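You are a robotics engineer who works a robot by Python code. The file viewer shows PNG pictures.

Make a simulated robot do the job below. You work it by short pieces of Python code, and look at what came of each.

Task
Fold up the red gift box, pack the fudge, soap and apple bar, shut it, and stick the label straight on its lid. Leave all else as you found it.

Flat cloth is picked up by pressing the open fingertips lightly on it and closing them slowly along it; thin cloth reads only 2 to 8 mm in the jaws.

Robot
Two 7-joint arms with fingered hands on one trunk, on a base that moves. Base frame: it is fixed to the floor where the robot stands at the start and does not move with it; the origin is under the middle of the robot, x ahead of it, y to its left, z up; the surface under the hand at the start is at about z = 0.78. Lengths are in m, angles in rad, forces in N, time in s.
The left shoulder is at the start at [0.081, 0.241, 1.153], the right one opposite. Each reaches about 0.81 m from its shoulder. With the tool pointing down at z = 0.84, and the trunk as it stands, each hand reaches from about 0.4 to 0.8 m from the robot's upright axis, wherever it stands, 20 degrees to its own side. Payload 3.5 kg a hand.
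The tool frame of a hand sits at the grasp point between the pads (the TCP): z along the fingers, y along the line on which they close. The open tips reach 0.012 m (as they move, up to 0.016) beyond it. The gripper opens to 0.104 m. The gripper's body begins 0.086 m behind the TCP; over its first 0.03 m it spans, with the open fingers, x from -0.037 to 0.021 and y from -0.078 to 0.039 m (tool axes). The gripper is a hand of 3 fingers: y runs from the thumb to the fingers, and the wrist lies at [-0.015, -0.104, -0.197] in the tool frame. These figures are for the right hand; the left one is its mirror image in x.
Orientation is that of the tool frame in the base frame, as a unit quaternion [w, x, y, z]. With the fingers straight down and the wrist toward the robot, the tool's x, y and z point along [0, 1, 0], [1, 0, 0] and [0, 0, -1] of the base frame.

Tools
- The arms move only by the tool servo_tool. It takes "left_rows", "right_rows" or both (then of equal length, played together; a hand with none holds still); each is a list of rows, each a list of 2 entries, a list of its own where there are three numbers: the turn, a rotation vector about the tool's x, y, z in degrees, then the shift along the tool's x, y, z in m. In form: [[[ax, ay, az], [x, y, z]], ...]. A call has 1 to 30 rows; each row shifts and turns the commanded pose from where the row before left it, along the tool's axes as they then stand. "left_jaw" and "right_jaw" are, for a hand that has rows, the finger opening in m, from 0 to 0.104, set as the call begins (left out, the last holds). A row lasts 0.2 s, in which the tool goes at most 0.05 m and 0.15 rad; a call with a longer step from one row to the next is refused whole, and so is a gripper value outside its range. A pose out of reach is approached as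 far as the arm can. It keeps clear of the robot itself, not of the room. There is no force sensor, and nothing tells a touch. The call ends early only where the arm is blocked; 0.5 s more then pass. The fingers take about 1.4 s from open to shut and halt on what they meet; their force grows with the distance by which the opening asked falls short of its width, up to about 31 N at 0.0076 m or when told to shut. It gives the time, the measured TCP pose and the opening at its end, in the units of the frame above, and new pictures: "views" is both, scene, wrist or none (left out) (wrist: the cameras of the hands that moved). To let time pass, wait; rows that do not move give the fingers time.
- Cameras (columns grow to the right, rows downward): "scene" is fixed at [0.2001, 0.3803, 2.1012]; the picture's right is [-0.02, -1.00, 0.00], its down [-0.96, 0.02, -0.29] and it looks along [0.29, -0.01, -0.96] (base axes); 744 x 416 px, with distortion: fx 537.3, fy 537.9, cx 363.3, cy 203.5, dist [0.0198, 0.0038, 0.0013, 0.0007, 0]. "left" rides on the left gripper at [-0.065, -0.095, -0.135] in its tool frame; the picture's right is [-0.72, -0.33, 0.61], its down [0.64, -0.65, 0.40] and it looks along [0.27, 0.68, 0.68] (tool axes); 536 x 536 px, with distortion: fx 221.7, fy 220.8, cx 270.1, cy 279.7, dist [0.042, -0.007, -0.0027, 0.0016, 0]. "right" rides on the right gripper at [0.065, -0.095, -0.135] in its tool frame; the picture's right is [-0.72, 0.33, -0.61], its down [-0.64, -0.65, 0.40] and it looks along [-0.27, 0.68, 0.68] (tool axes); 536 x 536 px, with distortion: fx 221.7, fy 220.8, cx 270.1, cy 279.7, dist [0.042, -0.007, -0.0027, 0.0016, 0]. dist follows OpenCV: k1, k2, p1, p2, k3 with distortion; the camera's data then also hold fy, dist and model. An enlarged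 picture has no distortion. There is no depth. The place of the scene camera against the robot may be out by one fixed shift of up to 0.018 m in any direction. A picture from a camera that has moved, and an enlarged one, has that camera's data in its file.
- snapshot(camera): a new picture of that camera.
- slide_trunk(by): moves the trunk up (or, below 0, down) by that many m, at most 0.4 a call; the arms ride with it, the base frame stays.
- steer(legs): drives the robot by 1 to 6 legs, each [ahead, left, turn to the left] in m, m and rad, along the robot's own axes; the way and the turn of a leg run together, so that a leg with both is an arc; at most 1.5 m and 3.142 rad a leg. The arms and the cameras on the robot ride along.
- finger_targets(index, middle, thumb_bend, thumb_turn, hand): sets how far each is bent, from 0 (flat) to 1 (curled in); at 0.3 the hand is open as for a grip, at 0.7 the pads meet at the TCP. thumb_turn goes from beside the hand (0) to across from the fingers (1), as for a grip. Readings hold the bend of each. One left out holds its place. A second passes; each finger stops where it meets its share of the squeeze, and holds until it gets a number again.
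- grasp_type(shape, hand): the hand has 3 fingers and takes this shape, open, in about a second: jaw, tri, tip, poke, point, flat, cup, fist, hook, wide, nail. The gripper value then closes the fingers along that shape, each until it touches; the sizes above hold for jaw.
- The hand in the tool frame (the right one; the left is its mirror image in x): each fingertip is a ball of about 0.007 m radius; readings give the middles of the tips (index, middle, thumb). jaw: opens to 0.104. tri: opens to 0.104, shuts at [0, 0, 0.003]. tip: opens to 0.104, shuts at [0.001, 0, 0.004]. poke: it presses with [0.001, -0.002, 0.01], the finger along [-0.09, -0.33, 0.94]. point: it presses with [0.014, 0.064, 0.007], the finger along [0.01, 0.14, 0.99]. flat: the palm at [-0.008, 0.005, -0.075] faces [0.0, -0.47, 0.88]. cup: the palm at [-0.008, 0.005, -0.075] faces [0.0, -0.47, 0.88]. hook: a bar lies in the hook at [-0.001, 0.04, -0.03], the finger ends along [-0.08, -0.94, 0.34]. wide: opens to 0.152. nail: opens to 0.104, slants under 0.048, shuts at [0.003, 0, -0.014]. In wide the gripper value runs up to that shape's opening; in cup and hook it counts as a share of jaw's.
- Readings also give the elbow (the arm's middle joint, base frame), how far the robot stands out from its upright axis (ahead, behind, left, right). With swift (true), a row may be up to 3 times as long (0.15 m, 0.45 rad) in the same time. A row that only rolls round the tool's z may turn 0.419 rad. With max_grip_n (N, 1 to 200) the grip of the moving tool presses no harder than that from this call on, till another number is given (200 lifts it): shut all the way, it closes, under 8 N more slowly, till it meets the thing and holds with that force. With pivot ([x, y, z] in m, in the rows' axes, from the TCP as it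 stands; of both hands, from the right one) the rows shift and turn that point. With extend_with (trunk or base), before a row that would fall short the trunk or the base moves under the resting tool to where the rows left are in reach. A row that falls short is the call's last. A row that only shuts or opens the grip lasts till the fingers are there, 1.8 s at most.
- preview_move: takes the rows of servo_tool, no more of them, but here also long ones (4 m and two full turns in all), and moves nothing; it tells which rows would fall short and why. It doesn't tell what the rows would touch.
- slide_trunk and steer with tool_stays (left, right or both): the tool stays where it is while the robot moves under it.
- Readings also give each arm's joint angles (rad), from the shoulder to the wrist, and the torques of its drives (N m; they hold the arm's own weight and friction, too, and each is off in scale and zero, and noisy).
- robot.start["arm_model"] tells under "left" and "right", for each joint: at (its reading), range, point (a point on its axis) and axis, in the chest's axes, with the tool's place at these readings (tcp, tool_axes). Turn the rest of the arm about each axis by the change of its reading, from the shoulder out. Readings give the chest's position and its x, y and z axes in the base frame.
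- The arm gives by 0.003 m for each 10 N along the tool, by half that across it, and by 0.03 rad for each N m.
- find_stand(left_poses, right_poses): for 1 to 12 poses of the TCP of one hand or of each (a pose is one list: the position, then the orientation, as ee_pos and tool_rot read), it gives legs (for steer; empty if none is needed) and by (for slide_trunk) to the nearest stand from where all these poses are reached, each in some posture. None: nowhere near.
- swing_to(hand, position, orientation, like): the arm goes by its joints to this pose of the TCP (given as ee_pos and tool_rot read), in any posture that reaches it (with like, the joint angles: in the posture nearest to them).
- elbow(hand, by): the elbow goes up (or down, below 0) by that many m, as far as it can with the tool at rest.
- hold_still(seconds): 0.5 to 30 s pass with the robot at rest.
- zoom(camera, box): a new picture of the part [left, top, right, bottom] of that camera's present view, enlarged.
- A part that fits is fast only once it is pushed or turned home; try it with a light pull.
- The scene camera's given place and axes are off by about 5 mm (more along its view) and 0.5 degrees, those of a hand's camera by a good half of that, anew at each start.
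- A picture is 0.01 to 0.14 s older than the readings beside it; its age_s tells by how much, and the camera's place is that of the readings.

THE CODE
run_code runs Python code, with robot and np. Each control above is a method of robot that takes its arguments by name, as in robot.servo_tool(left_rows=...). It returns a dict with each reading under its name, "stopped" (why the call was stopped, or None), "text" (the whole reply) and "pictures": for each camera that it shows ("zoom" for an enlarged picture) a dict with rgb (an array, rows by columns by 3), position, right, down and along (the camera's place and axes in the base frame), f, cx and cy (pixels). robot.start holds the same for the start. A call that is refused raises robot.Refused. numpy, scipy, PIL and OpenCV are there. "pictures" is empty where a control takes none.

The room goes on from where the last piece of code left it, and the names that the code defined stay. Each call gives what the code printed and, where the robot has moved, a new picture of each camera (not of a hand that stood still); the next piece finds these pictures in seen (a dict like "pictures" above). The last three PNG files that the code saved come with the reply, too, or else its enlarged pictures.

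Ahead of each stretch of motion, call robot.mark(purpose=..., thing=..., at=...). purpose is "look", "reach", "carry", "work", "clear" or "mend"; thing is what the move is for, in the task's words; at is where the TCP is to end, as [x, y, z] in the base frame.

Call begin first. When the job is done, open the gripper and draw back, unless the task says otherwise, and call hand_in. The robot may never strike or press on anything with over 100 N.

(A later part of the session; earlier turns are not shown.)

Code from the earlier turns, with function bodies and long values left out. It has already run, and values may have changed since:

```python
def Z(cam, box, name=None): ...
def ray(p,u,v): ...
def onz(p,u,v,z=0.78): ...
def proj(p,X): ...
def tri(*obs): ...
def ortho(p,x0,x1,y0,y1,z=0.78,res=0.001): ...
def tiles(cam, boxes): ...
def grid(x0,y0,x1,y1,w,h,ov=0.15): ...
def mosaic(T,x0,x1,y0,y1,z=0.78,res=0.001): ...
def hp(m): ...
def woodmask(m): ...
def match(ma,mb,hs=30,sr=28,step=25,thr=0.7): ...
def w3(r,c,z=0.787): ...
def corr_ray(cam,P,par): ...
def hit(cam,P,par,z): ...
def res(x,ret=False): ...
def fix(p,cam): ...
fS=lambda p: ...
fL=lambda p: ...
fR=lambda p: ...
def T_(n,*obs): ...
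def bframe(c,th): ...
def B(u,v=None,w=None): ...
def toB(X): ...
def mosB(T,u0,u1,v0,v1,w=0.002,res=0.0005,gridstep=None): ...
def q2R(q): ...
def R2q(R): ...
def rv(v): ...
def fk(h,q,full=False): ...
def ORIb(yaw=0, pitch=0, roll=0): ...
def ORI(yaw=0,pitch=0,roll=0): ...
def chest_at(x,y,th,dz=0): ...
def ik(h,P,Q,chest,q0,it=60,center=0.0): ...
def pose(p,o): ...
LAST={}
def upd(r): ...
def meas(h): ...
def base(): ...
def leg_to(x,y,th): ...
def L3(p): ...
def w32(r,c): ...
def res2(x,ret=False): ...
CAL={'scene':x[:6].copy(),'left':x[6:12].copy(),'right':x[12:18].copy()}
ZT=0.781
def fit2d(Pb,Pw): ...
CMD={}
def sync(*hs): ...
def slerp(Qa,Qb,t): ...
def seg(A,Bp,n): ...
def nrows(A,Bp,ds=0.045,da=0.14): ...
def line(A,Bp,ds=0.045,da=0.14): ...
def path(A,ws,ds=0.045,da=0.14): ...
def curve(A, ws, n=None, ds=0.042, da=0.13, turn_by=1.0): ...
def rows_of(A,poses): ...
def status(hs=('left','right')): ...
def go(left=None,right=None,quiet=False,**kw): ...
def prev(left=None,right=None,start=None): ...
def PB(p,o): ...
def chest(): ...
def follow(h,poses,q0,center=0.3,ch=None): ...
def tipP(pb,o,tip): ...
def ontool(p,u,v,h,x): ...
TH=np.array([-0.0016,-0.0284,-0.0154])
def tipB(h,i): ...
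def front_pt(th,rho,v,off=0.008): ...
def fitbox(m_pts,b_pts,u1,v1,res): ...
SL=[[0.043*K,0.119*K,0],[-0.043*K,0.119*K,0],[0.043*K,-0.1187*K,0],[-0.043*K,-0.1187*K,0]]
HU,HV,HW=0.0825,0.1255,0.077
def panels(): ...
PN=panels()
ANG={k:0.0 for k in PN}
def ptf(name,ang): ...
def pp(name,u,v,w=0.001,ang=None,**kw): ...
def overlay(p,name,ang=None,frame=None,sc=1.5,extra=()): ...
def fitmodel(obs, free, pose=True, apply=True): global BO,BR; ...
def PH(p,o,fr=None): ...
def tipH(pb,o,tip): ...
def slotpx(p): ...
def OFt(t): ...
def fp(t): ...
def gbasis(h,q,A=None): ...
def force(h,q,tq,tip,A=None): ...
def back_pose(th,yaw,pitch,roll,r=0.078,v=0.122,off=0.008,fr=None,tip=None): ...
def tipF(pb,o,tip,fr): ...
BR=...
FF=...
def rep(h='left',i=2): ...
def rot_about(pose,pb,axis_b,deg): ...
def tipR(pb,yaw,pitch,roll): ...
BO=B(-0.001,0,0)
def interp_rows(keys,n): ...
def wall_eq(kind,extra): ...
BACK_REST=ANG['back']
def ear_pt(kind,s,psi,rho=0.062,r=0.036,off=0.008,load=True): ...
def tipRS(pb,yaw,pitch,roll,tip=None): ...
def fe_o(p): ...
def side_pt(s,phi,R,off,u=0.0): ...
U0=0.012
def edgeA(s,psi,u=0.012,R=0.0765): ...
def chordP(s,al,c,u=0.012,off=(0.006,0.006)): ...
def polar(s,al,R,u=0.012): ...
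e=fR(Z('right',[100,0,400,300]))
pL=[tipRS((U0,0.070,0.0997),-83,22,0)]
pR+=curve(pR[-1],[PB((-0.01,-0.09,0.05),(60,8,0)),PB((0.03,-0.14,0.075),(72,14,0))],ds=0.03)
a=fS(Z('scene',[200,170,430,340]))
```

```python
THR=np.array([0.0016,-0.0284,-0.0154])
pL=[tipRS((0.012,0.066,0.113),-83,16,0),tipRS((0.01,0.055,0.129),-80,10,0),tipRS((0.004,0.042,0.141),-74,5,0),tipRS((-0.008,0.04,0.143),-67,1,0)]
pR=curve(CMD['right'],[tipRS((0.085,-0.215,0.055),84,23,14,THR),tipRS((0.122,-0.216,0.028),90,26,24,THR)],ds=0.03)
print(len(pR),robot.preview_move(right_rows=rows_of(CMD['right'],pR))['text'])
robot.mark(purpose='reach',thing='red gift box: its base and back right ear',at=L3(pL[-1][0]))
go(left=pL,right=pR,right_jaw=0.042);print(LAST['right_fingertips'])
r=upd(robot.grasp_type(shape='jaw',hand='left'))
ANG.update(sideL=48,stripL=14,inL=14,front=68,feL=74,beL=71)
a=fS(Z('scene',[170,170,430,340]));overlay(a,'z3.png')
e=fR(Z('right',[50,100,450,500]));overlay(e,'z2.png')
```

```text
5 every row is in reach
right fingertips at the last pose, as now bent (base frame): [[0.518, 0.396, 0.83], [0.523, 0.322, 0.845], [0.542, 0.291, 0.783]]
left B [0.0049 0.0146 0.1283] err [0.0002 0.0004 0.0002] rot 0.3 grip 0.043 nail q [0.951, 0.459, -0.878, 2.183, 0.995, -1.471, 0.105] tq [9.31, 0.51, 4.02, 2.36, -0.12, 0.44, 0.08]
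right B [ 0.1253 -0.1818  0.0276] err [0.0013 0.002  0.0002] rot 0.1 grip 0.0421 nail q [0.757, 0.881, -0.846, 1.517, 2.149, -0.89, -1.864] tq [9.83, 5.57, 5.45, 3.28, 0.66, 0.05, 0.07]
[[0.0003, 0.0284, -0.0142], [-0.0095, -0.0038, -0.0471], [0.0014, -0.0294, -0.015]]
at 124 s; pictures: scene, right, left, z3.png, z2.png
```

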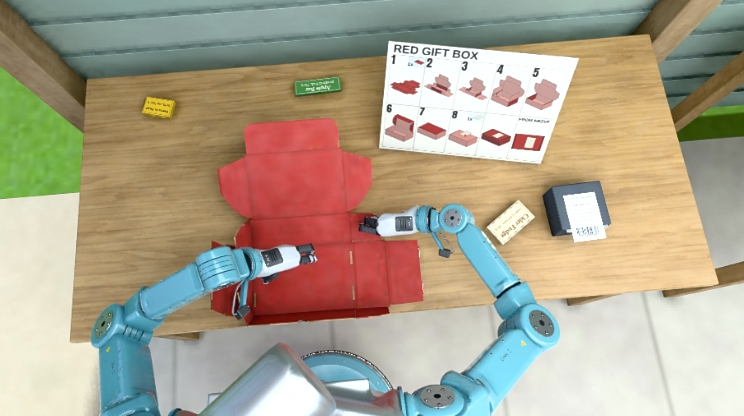

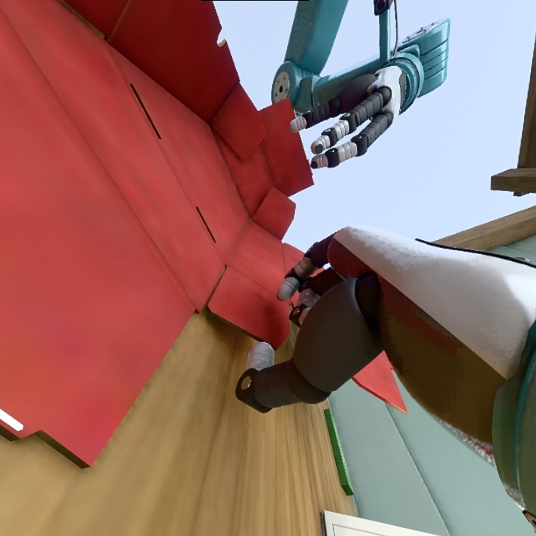

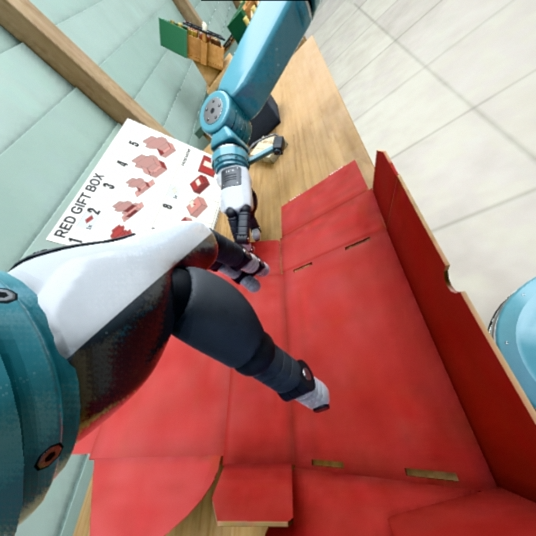

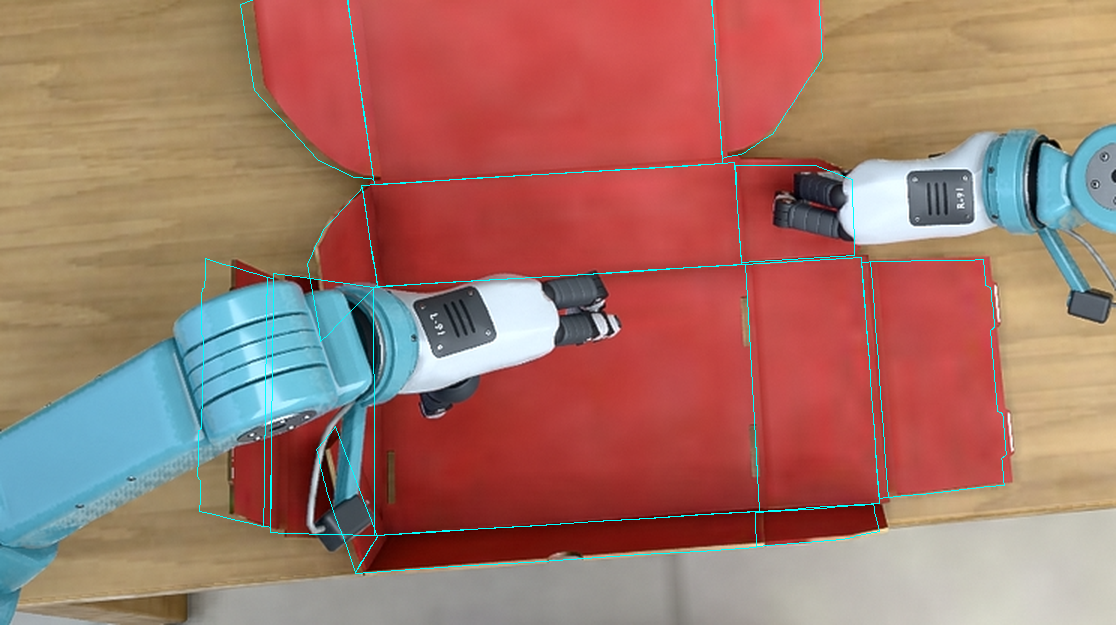

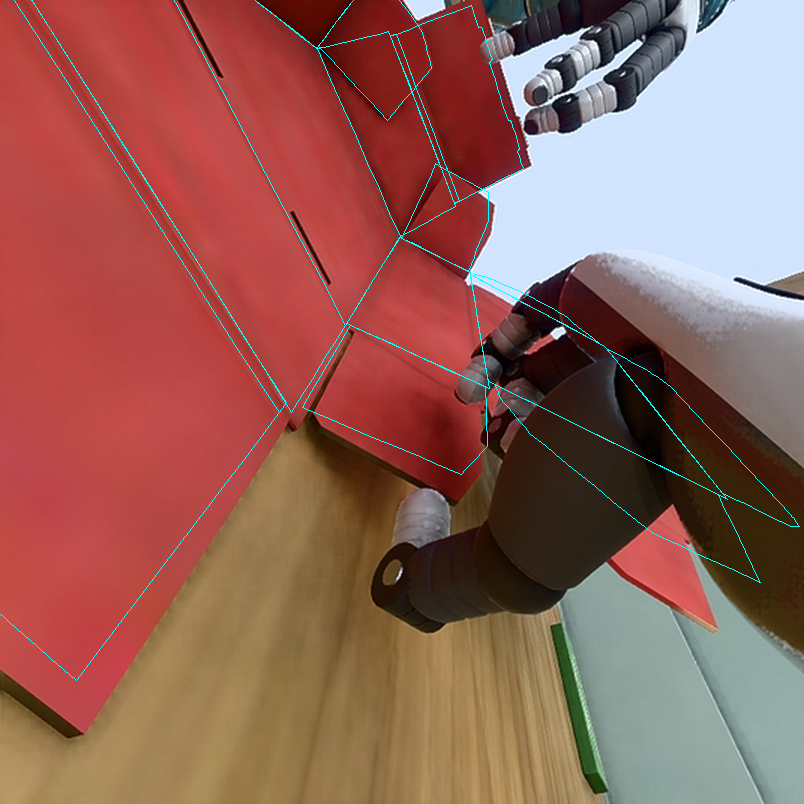

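```python
import inspect
print(ANG); print(BO,BR); print(TH,THR); print(PN.keys() if hasattr(PN,'keys') else PN)
status()
a=Z('scene',[200,150,420,320],'a.png')
```

```text
{'base': 0.0, 'front': 68, 'back': 41, 'lid': -1.4385858174113761, 'tuck': 0.0, 'feL': 74, 'beL': 71, 'sideL': 48, 'stripL': 14, 'inL': 14, 'dustL': -2.6528815983363567, 'feR': 0, 'beR': 0.0, 'sideR': 0.0, 'stripR': 0.0, 'inR': 0.0, 'dustR': 0.0}
[0.3984 0.5221 0.781 ] [[ 0.9994 -0.0348  0.    ]
 [ 0.0348  0.9994  0.    ]
 [ 0.      0.      1.    ]]
[-0.0016 -0.0284 -0.0154] [ 0.0016 -0.0284 -0.0154]
dict_keys(['base', 'front', 'back', 'lid', 'tuck', 'feL', 'beL', 'sideL', 'stripL', 'inL', 'dustL', 'feR', 'beR', 'sideR', 'stripR', 'inR', 'dustR'])
left B [0.0049 0.0147 0.1281] err [0.0002 0.0005 0.    ] rot 0.2 grip 0.0972 jaw q [0.949, 0.459, -0.878, 2.183, 0.995, -1.471, 0.105] tq [9.99, -0.23, 4.08, 2.21, -0.04, 0.58, 0.04]
right B [ 0.1253 -0.1819  0.0276] err [0.0013 0.0019 0.0002] rot 0.1 grip 0.0421 nail q [0.757, 0.881, -0.846, 1.515, 2.149, -0.89, -1.864] tq [10.01, 5.43, 5.41, 3.26, 0.67, 0.05, 0.06]
at 124 s; pictures: a.png
```

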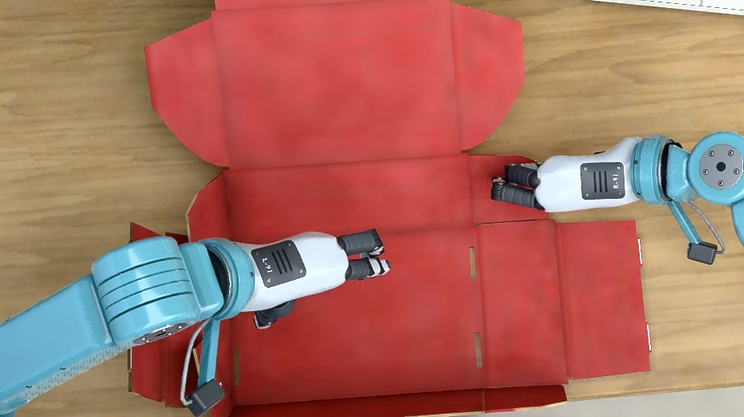

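```python
import dis
pS=robot.snapshot(camera='scene')['pictures']['scene']
pL=robot.snapshot(camera='left')['pictures']['left']
pR=robot.snapshot(camera='right')['pictures']['right']
from PIL import Image
Image.fromarray(pS['rgb']).resize((1488,832),Image.LANCZOS).save('s.png')
Image.fromarray(pL['rgb']).resize((1072,1072),Image.LANCZOS).save('l.png')
Image.fromarray(pR['rgb']).resize((1072,1072),Image.LANCZOS).save('r.png')
print(a.keys()); print(CAL)
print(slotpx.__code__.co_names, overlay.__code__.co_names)
print(PN)
```

```text
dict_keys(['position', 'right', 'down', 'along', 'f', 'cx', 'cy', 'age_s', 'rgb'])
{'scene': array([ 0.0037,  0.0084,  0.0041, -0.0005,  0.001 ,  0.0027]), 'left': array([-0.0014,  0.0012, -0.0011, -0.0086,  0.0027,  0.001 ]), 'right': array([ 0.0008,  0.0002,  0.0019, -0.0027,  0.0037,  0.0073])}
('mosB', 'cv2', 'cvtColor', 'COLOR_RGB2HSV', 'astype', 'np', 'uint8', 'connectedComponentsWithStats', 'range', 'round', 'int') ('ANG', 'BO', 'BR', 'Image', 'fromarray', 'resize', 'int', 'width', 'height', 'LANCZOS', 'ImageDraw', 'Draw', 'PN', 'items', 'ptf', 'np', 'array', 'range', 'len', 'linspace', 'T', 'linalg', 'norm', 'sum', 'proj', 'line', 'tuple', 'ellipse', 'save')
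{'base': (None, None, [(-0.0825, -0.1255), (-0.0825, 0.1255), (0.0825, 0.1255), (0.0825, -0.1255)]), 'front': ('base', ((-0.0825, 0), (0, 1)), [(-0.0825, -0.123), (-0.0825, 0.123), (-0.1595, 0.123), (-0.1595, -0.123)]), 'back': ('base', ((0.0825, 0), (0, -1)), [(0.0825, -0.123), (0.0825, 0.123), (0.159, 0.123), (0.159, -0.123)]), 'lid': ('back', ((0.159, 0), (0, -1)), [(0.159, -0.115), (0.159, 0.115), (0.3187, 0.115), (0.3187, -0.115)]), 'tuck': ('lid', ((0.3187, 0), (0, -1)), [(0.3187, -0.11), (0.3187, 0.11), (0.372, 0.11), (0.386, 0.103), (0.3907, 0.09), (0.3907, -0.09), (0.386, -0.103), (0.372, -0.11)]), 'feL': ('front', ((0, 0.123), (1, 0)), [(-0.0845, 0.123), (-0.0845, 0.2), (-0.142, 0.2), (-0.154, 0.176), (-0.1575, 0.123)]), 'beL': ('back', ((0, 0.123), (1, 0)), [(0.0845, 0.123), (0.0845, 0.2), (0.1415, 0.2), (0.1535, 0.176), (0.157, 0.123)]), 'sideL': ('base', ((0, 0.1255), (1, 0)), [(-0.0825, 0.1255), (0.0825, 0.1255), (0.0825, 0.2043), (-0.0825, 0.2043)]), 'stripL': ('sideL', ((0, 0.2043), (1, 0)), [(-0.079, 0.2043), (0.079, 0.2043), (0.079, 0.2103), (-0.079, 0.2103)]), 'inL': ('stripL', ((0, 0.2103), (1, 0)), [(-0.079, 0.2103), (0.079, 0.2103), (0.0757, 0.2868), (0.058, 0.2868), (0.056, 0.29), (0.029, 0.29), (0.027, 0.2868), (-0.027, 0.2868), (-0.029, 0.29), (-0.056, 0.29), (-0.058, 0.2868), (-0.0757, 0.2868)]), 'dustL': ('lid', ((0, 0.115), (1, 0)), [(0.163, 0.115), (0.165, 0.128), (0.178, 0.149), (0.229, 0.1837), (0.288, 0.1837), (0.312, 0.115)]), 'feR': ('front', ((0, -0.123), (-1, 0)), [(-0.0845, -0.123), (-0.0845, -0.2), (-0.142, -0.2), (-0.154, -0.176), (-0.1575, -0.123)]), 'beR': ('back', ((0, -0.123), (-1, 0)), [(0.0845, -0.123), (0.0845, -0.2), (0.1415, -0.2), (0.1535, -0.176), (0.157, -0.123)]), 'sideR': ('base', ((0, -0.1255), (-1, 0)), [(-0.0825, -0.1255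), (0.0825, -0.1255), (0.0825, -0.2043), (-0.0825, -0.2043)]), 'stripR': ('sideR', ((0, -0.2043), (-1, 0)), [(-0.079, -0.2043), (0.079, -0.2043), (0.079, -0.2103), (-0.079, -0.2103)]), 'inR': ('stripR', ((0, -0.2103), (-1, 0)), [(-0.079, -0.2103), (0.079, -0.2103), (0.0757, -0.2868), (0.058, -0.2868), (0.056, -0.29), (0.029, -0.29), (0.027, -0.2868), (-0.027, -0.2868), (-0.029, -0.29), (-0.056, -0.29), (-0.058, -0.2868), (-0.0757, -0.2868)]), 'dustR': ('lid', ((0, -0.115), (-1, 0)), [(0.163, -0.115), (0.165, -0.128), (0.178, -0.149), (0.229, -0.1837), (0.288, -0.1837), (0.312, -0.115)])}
at 124 s; pictures: s.png, l.png, r.png
```

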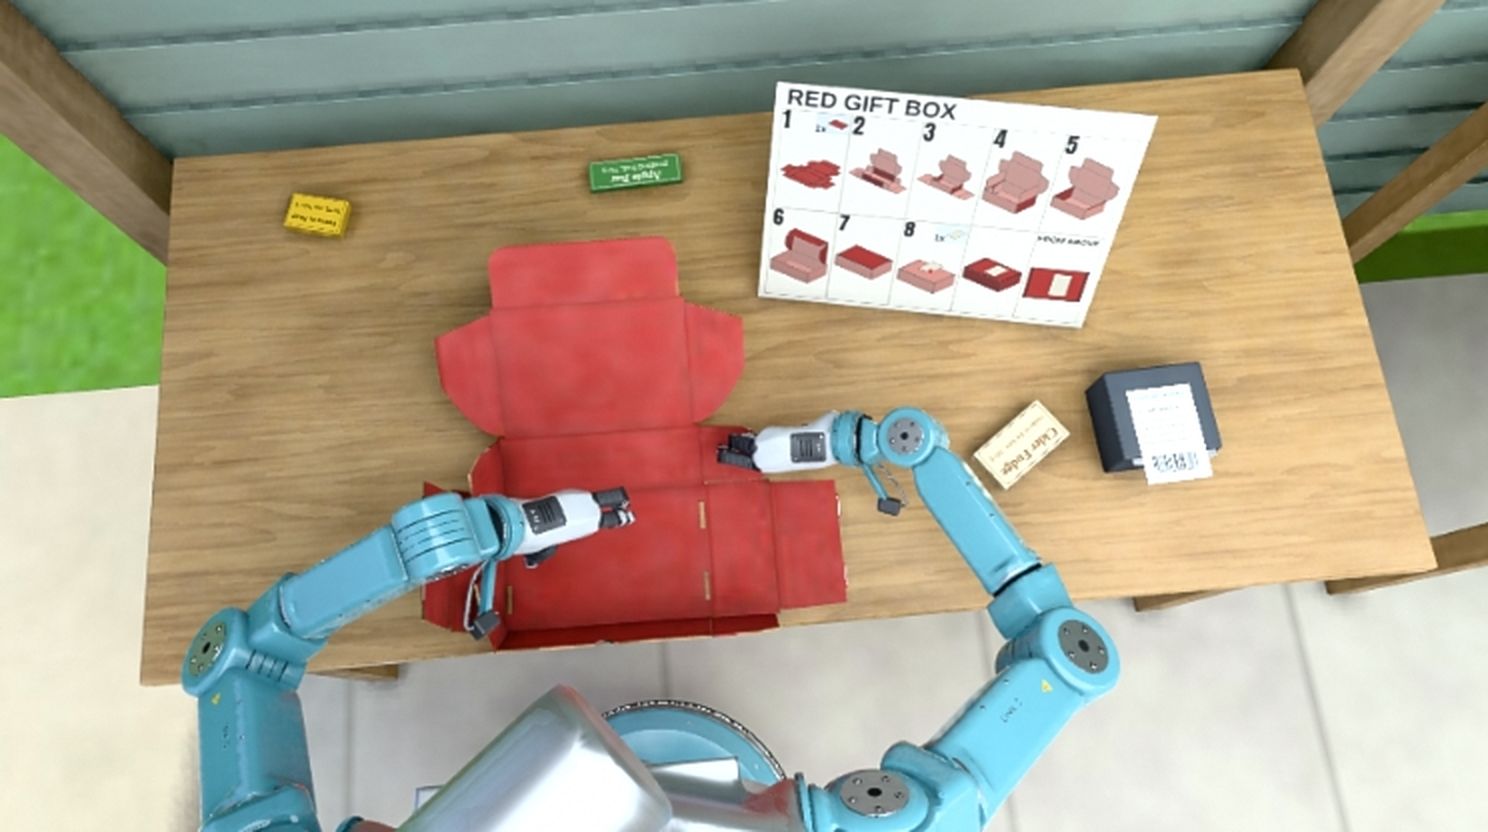

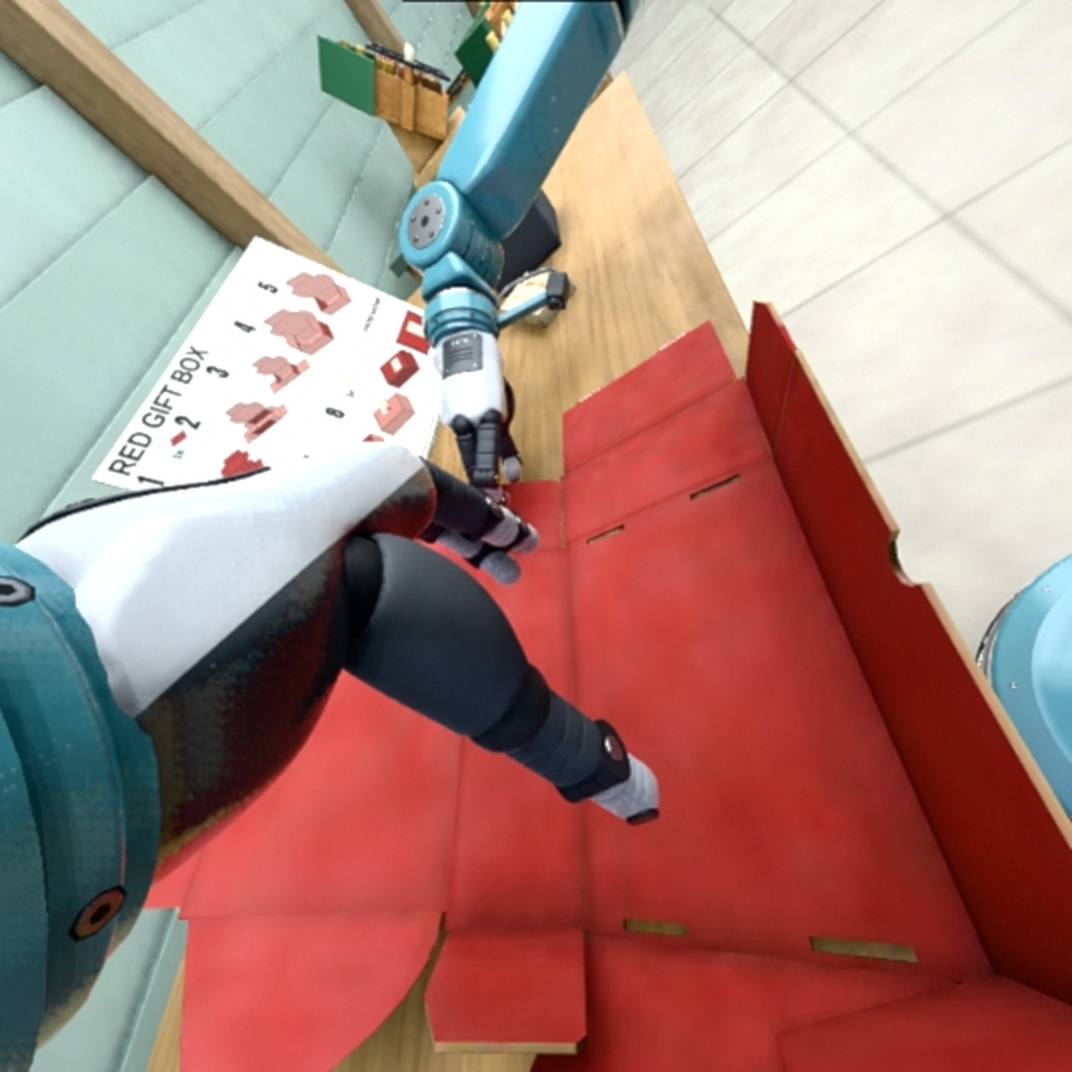

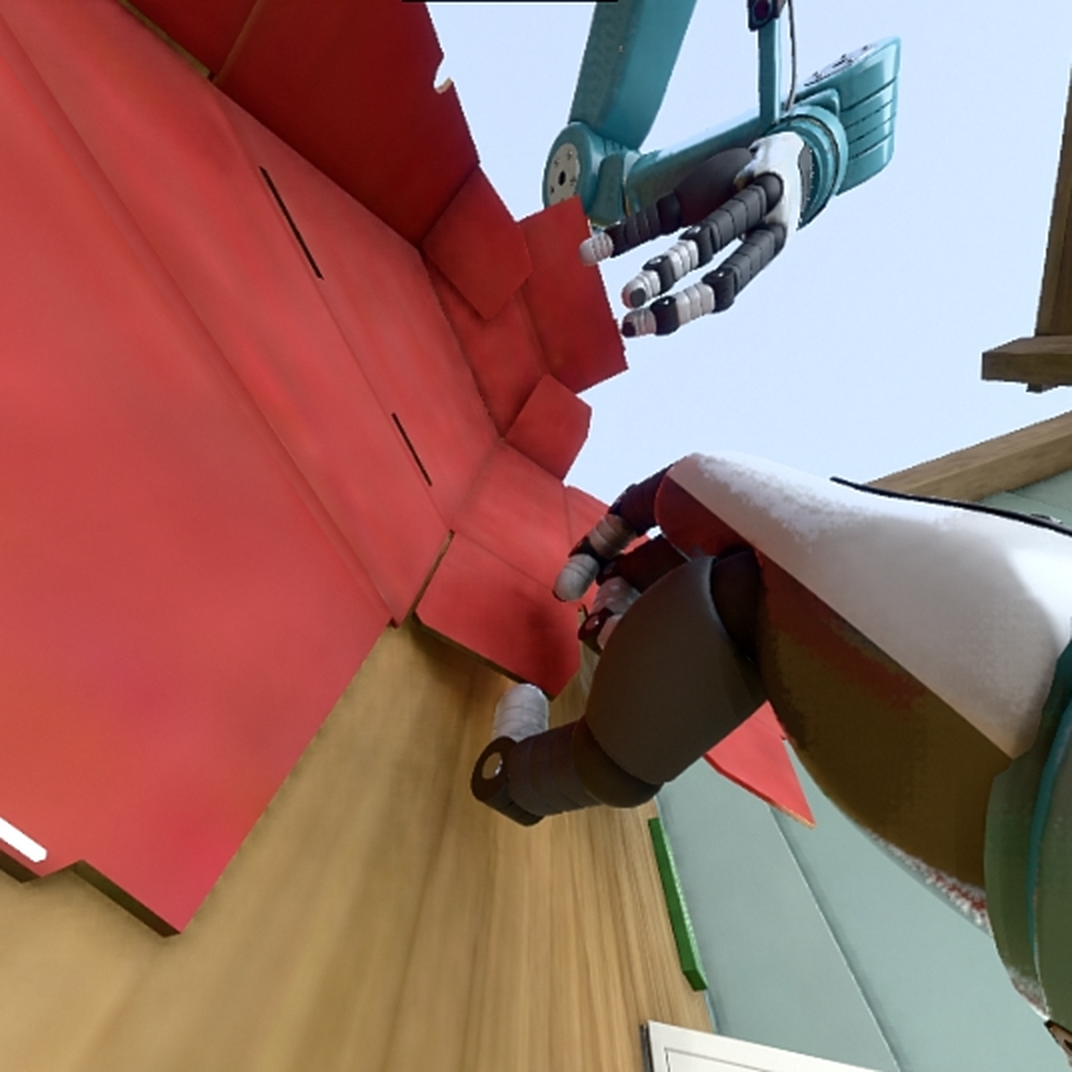

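```python
cL=fL(pL); cR=fR(pR); cS=fS(pS); ca=fS(a)
print(pL.keys())
for nm,(x,y) in {'Lback':(656,927),'Lfront':(864,950),'Rback':(605,534),'Rfront':(715,487),'inRback':(564,413),'inRfront':(711,321)}.items():
    print(nm, np.round(toB(onz(cL,x/2-0.25,y/2-0.25,ZT+0.002)),4))
for nm,(x,y) in {'inRback':(181,933),'Rback':(411,449),'Rfront':(291,222),'tabroot':(78,861)}.items():
    print('R',nm, np.round(toB(onz(cR,x/2-0.25,y/2-0.25,ZT+0.002)),4))
for nm,(x,y) in {'Rback':(472,262),'Rfront':(478,349),'Lfront':(236,367),'inRback':(635,221),'inRfront':(650,371)}.items():
    print('S',nm, np.round(toB(onz(ca,x,y,ZT+0.002)),4))
print(SL)
```

```text
dict_keys(['position', 'right', 'down', 'along', 'f', 'cx', 'cy', 'fy', 'dist', 'model', 'age_s', 'rgb'])
Lback [0.0403 0.1165 0.002 ]
Lfront [-0.0465  0.116   0.002 ]
Rback [ 0.044  -0.1231  0.002 ]
Rfront [-0.0431 -0.1235  0.002 ]
inRback [ 0.0763 -0.2897  0.002 ]
inRfront [-0.074  -0.2882  0.002 ]
R inRback [ 0.0806 -0.2911  0.002 ]
R Rback [ 0.0447 -0.1224  0.002 ]
R Rfront [-0.0431 -0.1222  0.002 ]
R tabroot [ 0.0636 -0.2916  0.002 ]
S Rback [ 0.0446 -0.1232  0.002 ]
S Rfront [-0.0428 -0.1243  0.002 ]
S Lfront [-0.0456  0.1145  0.002 ]
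S inRback [ 0.0764 -0.2909  0.002 ]
S inRfront [-0.0748 -0.2919  0.002 ]
[[0.04330099999999999, 0.11983299999999998, 0], [-0.04330099999999999, 0.11983299999999998, 0], [0.04330099999999999, -0.11953089999999998, 0], [-0.04330099999999999, -0.11953089999999998, 0]]
at 124 s; pictures: none, as the robot has not moved
```

```python
def h2(x): return x/2-0.25
obs=[(cL,h2(656),h2(927),'base',0.0433,0.1198,0.002),(cL,h2(864),h2(950),'base',-0.0433,0.1198,0.002),
(cL,h2(605),h2(534),'base',0.0433,-0.1195,0.002),(cL,h2(715),h2(487),'base',-0.0433,-0.1195,0.002),
(ca,472,262,'base',0.0433,-0.1195,0.002),(ca,478,349,'base',-0.0433,-0.1195,0.002),(ca,236,367,'base',-0.0433,0.1198,0.002),
(ca,635,221,'inR',0.0757,-0.2868,0.002),(ca,650,371,'inR',-0.0757,-0.2868,0.002),
(cR,h2(181),h2(933),'inR',0.0757,-0.2868,0.002),
(cR,h2(558),h2(700),'beR',0.1415,-0.2,0.0),(cR,h2(757),h2(-0)+0,'base',0,0)][:-1]
print(fitmodel(obs,[],pose=True))
print(BO,np.degrees(np.arctan2(BR[1,0],BR[0,0])))
overlay(ca,'o1.png'); overlay(cR,'o2.png',sc=2); overlay(cL,'o3.png',sc=2)
```

```text
shift [-0.0006 -0.0048] turn 0.63 {} res mm [1.4 1.9 0.5 1.  0.8 0.5 0.3 1.8 1.7 2.2 6. ]
BO [0.398  0.5173 0.781 ] heading 2.62
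None
[0.398  0.5173 0.781 ] 2.6234798009060265
at 124 s; pictures: o1.png, o2.png, o3.png
```

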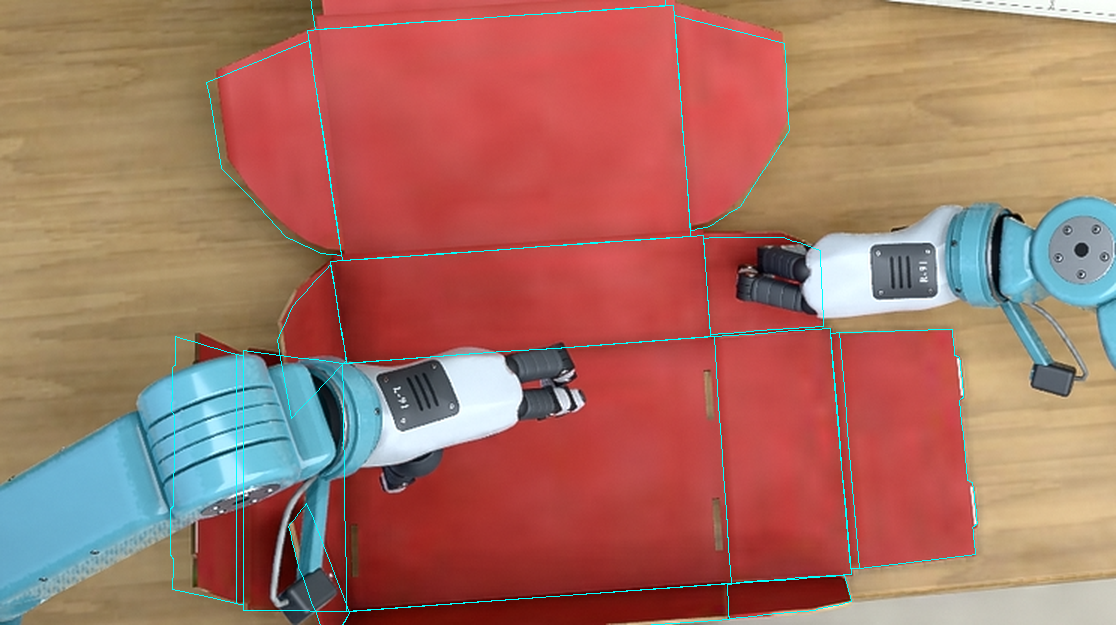

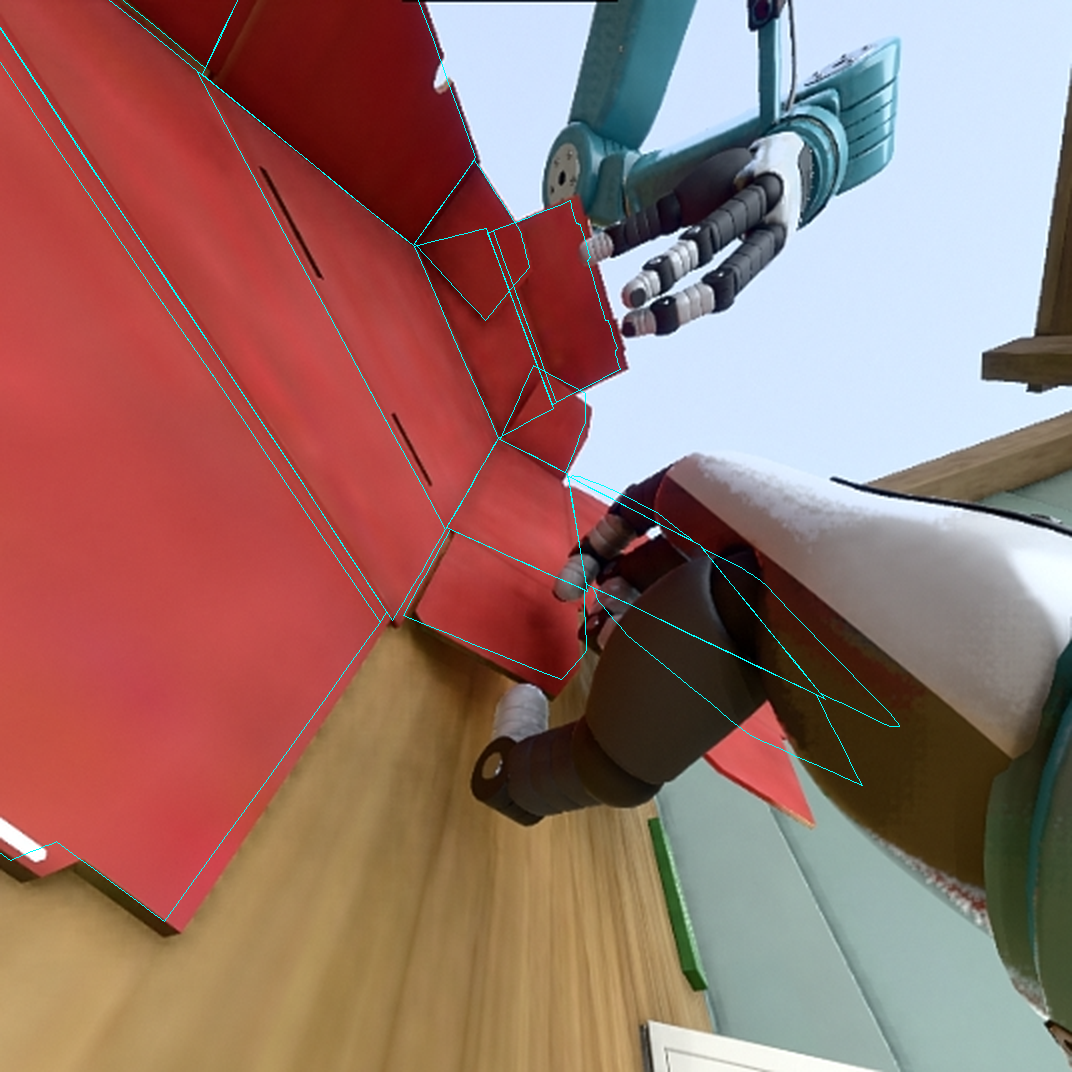

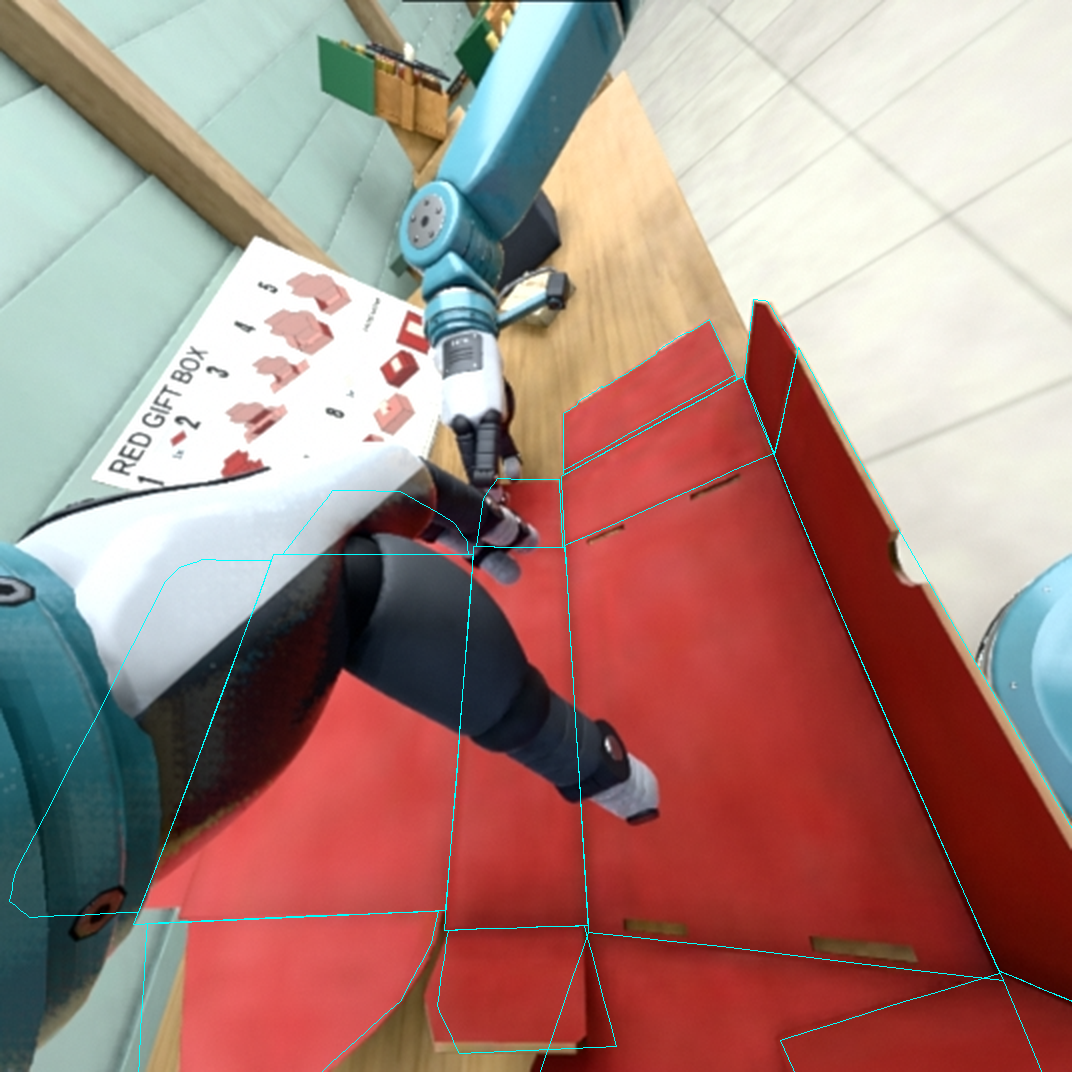

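```python
obs2=obs[:-1]+[(cL,h2(181),h2(919),'lid',0.3187,0.115,0.002),(cL,h2(444),h2(912),'lid',0.16,0.115,0.002),
(cR,h2(558),h2(700),'beR',0.1415,-0.2,0.0),(cR,h2(816),h2(826),'dustR',0.288,-0.1837,0.001),
(ca,214,12,'lid',0.3187,0.115,0.002),(ca,521,21,'dustR',0.288,-0.1837,0.002),(ca,145,46,'dustL',0.288,0.1837,0.002),
(cL,h2(578),h2(1052),'beL',0.0845,0.2,0.001),(cL,h2(435),h2(1050),'beL',0.1415,0.2,0.001),(cR,h2(549),h2(374),'beL',0.0845,0.2,0.001),(cR,h2(591),h2(407),'beL',0.1415,0.2,0.001)]
fitmodel(obs2,['back','lid','beL','beR'],pose=True)
print(ANG)
overlay(cR,'o2.png',sc=2); overlay(cL,'o3.png',sc=2)
import dis
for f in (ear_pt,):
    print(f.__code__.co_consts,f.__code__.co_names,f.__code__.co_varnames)
for psi in (-3,12,45,90,138): print(psi,np.round(ear_pt('back',-1,psi,r=0.042),4),np.round(ear_pt('back',-1,psi,r=0.042,load=0),4))
```

```text
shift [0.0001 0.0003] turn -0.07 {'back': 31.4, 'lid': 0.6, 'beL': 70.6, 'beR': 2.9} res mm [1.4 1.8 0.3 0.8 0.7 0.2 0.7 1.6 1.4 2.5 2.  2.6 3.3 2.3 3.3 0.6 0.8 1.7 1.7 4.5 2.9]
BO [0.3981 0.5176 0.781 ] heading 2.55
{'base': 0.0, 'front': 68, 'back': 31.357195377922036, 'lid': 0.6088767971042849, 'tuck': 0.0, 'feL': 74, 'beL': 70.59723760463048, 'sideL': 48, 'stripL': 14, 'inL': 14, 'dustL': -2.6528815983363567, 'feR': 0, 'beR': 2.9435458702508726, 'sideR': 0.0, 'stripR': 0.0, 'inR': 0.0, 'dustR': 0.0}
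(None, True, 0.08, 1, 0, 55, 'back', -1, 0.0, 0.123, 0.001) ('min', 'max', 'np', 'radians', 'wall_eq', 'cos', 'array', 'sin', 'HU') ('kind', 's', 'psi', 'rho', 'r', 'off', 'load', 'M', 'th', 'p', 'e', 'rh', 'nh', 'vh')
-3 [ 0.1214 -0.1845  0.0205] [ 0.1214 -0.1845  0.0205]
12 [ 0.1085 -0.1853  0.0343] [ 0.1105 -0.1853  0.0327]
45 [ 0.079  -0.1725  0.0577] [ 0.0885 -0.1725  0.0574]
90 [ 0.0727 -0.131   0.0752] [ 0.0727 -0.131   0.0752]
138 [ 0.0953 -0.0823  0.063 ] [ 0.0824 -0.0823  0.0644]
at 124 s; pictures: o2.png, o3.png
```

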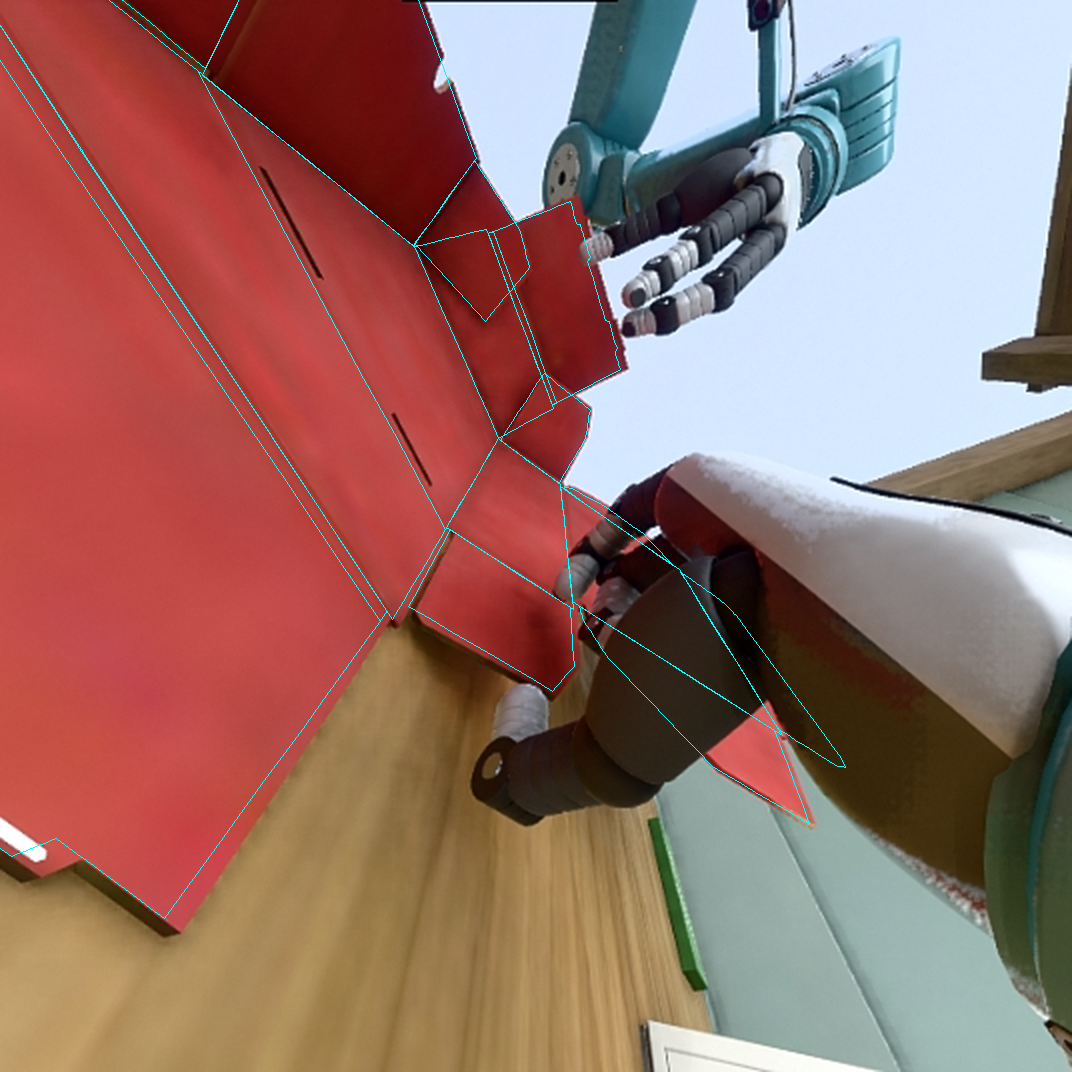

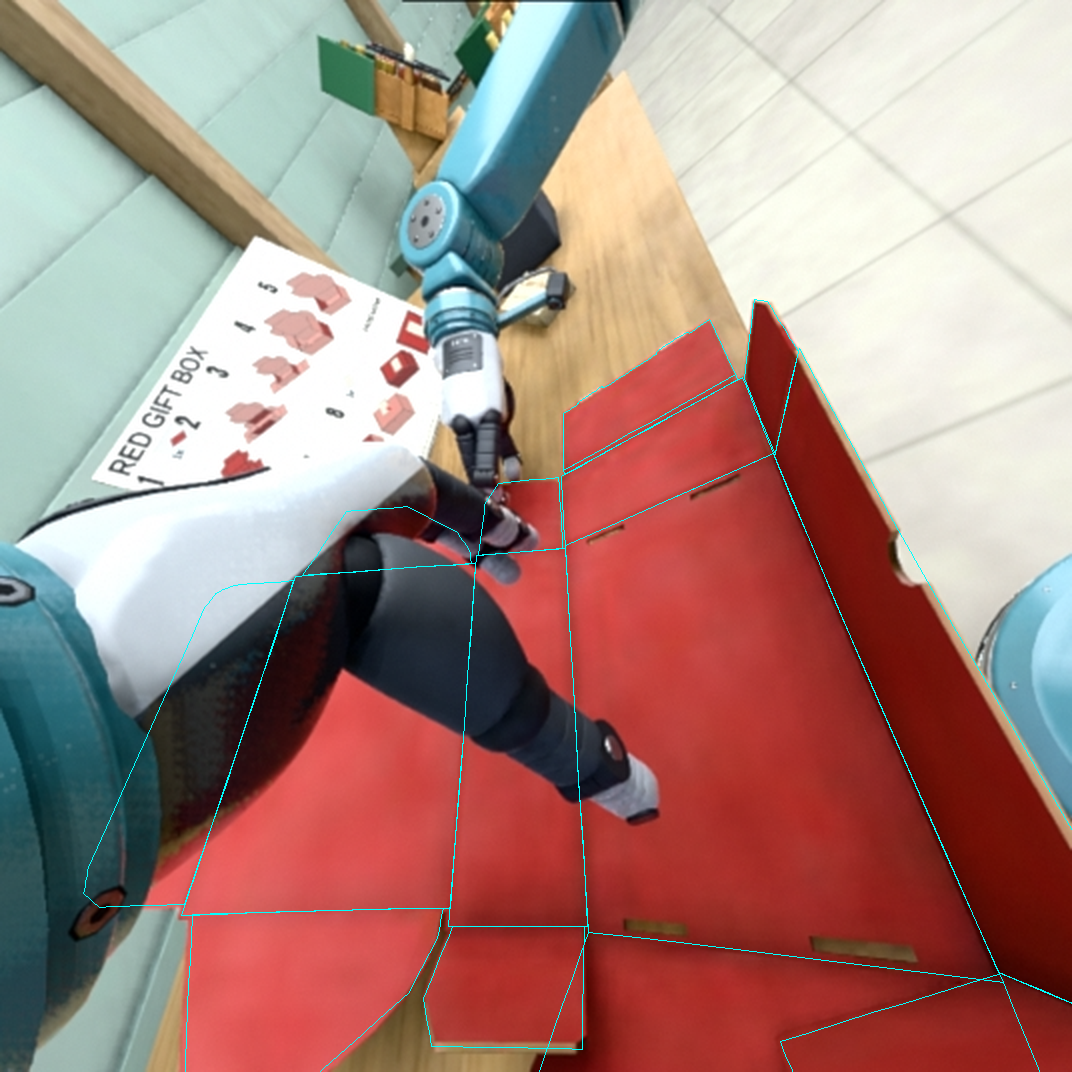

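```python
for i in range(3):
    t=tipB('right',i); th=np.radians(ANG['back'])
    n=-(t[0]-HU)*np.sin(th)+(t[2]-0.001)*np.cos(th); r=(t[0]-HU)*np.cos(th)+(t[2]-0.001)*np.sin(th)
    print(i,np.round(t,4),'n',round(n,4),'r',round(r,4))
print(FF('right'))
e=Z('right',[230,230,340,360],'e.png')
e2=Z('left',[200,200,300,300],'e2.png')
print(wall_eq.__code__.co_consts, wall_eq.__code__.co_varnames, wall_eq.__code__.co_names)
```

```text
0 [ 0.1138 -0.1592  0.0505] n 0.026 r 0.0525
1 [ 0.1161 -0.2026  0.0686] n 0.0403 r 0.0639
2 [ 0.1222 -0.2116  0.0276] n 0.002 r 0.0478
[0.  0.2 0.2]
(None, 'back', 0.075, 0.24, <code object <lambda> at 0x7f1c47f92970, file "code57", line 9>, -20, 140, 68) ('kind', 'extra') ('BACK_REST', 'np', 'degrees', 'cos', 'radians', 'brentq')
at 124 s; pictures: e.png, e2.png
```

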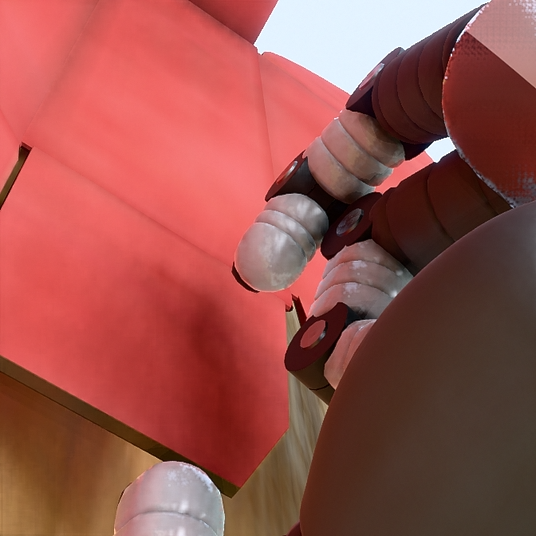

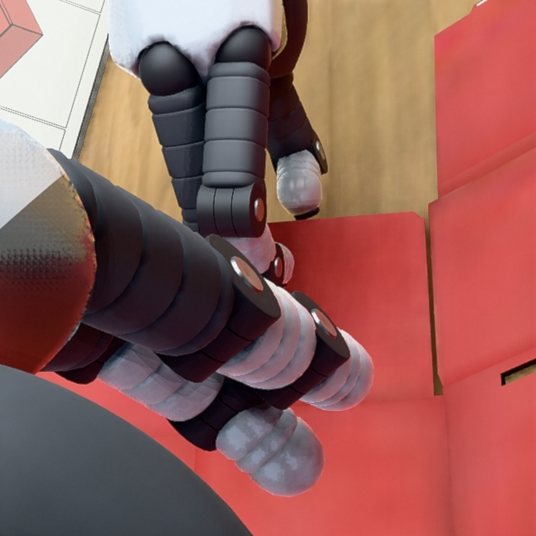

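```python
print(BACK_REST, wall_eq('back',0))
from scipy.optimize import brentq
old=BACK_REST
def f_(x):
    global BACK_REST
    BACK_REST=x
    w=wall_eq('back',0)
    return (w if abs(w)>3.2 else np.degrees(w))-31.4
BACK_REST=brentq(f_,30,70); print(BACK_REST, wall_eq('back',0))
psis=[-3,12,28,45,62,80,98,114,127,138]
for psi in psis: print(psi,np.round(ear_pt('back',-1,psi,r=0.046),4))
HL=PB((-0.02,0.045,0.002),ORIb(-50,0,0)) if False else None
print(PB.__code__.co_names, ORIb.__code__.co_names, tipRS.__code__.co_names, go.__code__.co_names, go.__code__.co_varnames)
print(CMD['left'])
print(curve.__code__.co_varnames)
```

```text
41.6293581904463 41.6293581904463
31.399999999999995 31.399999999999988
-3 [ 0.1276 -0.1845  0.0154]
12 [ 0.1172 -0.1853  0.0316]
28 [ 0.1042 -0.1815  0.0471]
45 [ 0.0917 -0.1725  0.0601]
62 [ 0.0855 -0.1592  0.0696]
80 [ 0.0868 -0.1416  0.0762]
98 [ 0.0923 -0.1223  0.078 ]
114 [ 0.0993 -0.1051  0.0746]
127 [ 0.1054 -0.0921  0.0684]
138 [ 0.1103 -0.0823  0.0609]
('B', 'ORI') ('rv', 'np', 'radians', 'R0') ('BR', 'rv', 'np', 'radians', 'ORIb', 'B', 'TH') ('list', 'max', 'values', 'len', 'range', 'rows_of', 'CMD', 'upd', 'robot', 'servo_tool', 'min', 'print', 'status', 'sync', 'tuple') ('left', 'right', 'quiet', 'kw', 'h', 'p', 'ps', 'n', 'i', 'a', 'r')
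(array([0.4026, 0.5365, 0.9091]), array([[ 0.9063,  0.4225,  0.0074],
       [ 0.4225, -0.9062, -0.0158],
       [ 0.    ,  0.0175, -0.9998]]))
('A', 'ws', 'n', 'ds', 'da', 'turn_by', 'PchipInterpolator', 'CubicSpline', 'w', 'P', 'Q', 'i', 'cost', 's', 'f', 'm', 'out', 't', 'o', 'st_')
at 124 s; pictures: none, as the robot has not moved
```

```python
def camB(P,h):
    return toB(P[0]+P[1]@np.array([0.065 if h=='right' else -0.065,-0.095,-0.135]))
def wristB(P,h):
    return toB(P[0]+P[1]@np.array([-0.015 if h=='right' else 0.015,-0.104,-0.197]))
HL=PB((-0.02,0.045,0.002),(-50,0,0))
print(np.round(HL[0],4), np.round(camB(HL,'left'),3), np.round(wristB(HL,'left'),3))
att=lambda p: tipRS(p,90,26,24,THR)
pre=[att((0.1276,-0.213,0.0150)),att(ear_pt('back',-1,-3,r=0.046))]
arc=[att(ear_pt('back',-1,psi,r=0.046 if psi<60 else 0.043)) for psi in psis[1:]]
for P in pre+arc[-1:]: print(np.round(camB(P,'right'),3), np.round(wristB(P,'right'),3))
pl=path(CMD['left'],[PB((-0.02,0.045,0.04),(-50,0,0)),PB((-0.02,0.045,0.016),(-50,0,0)),HL])
print(len(pl),robot.preview_move(left_rows=rows_of(CMD['left'],pl))['text'])
print(robot.preview_move(right_rows=rows_of(CMD['right'],pre+arc))['text'])
```

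```text
[0.3761 0.5617 0.783 ] [-0.131  0.076  0.137] [-0.075  0.134  0.199]
[ 0.038 -0.325  0.061] [ 0.09  -0.361  0.141]
[ 0.038 -0.297  0.061] [ 0.09  -0.332  0.141]
[ 0.017 -0.195  0.106] [ 0.069 -0.23   0.186]
5 every row is in reach
left fingertips at the last pose, as now bent (base frame): [[0.411, 0.514, 0.78], [0.423, 0.527, 0.779], [0.335, 0.604, 0.781]]
every row is in reach
right fingertips at the last pose, as now bent (base frame): [[0.497, 0.491, 0.863], [0.502, 0.448, 0.881], [0.509, 0.44, 0.841]]
at 124 s; pictures: scene
```

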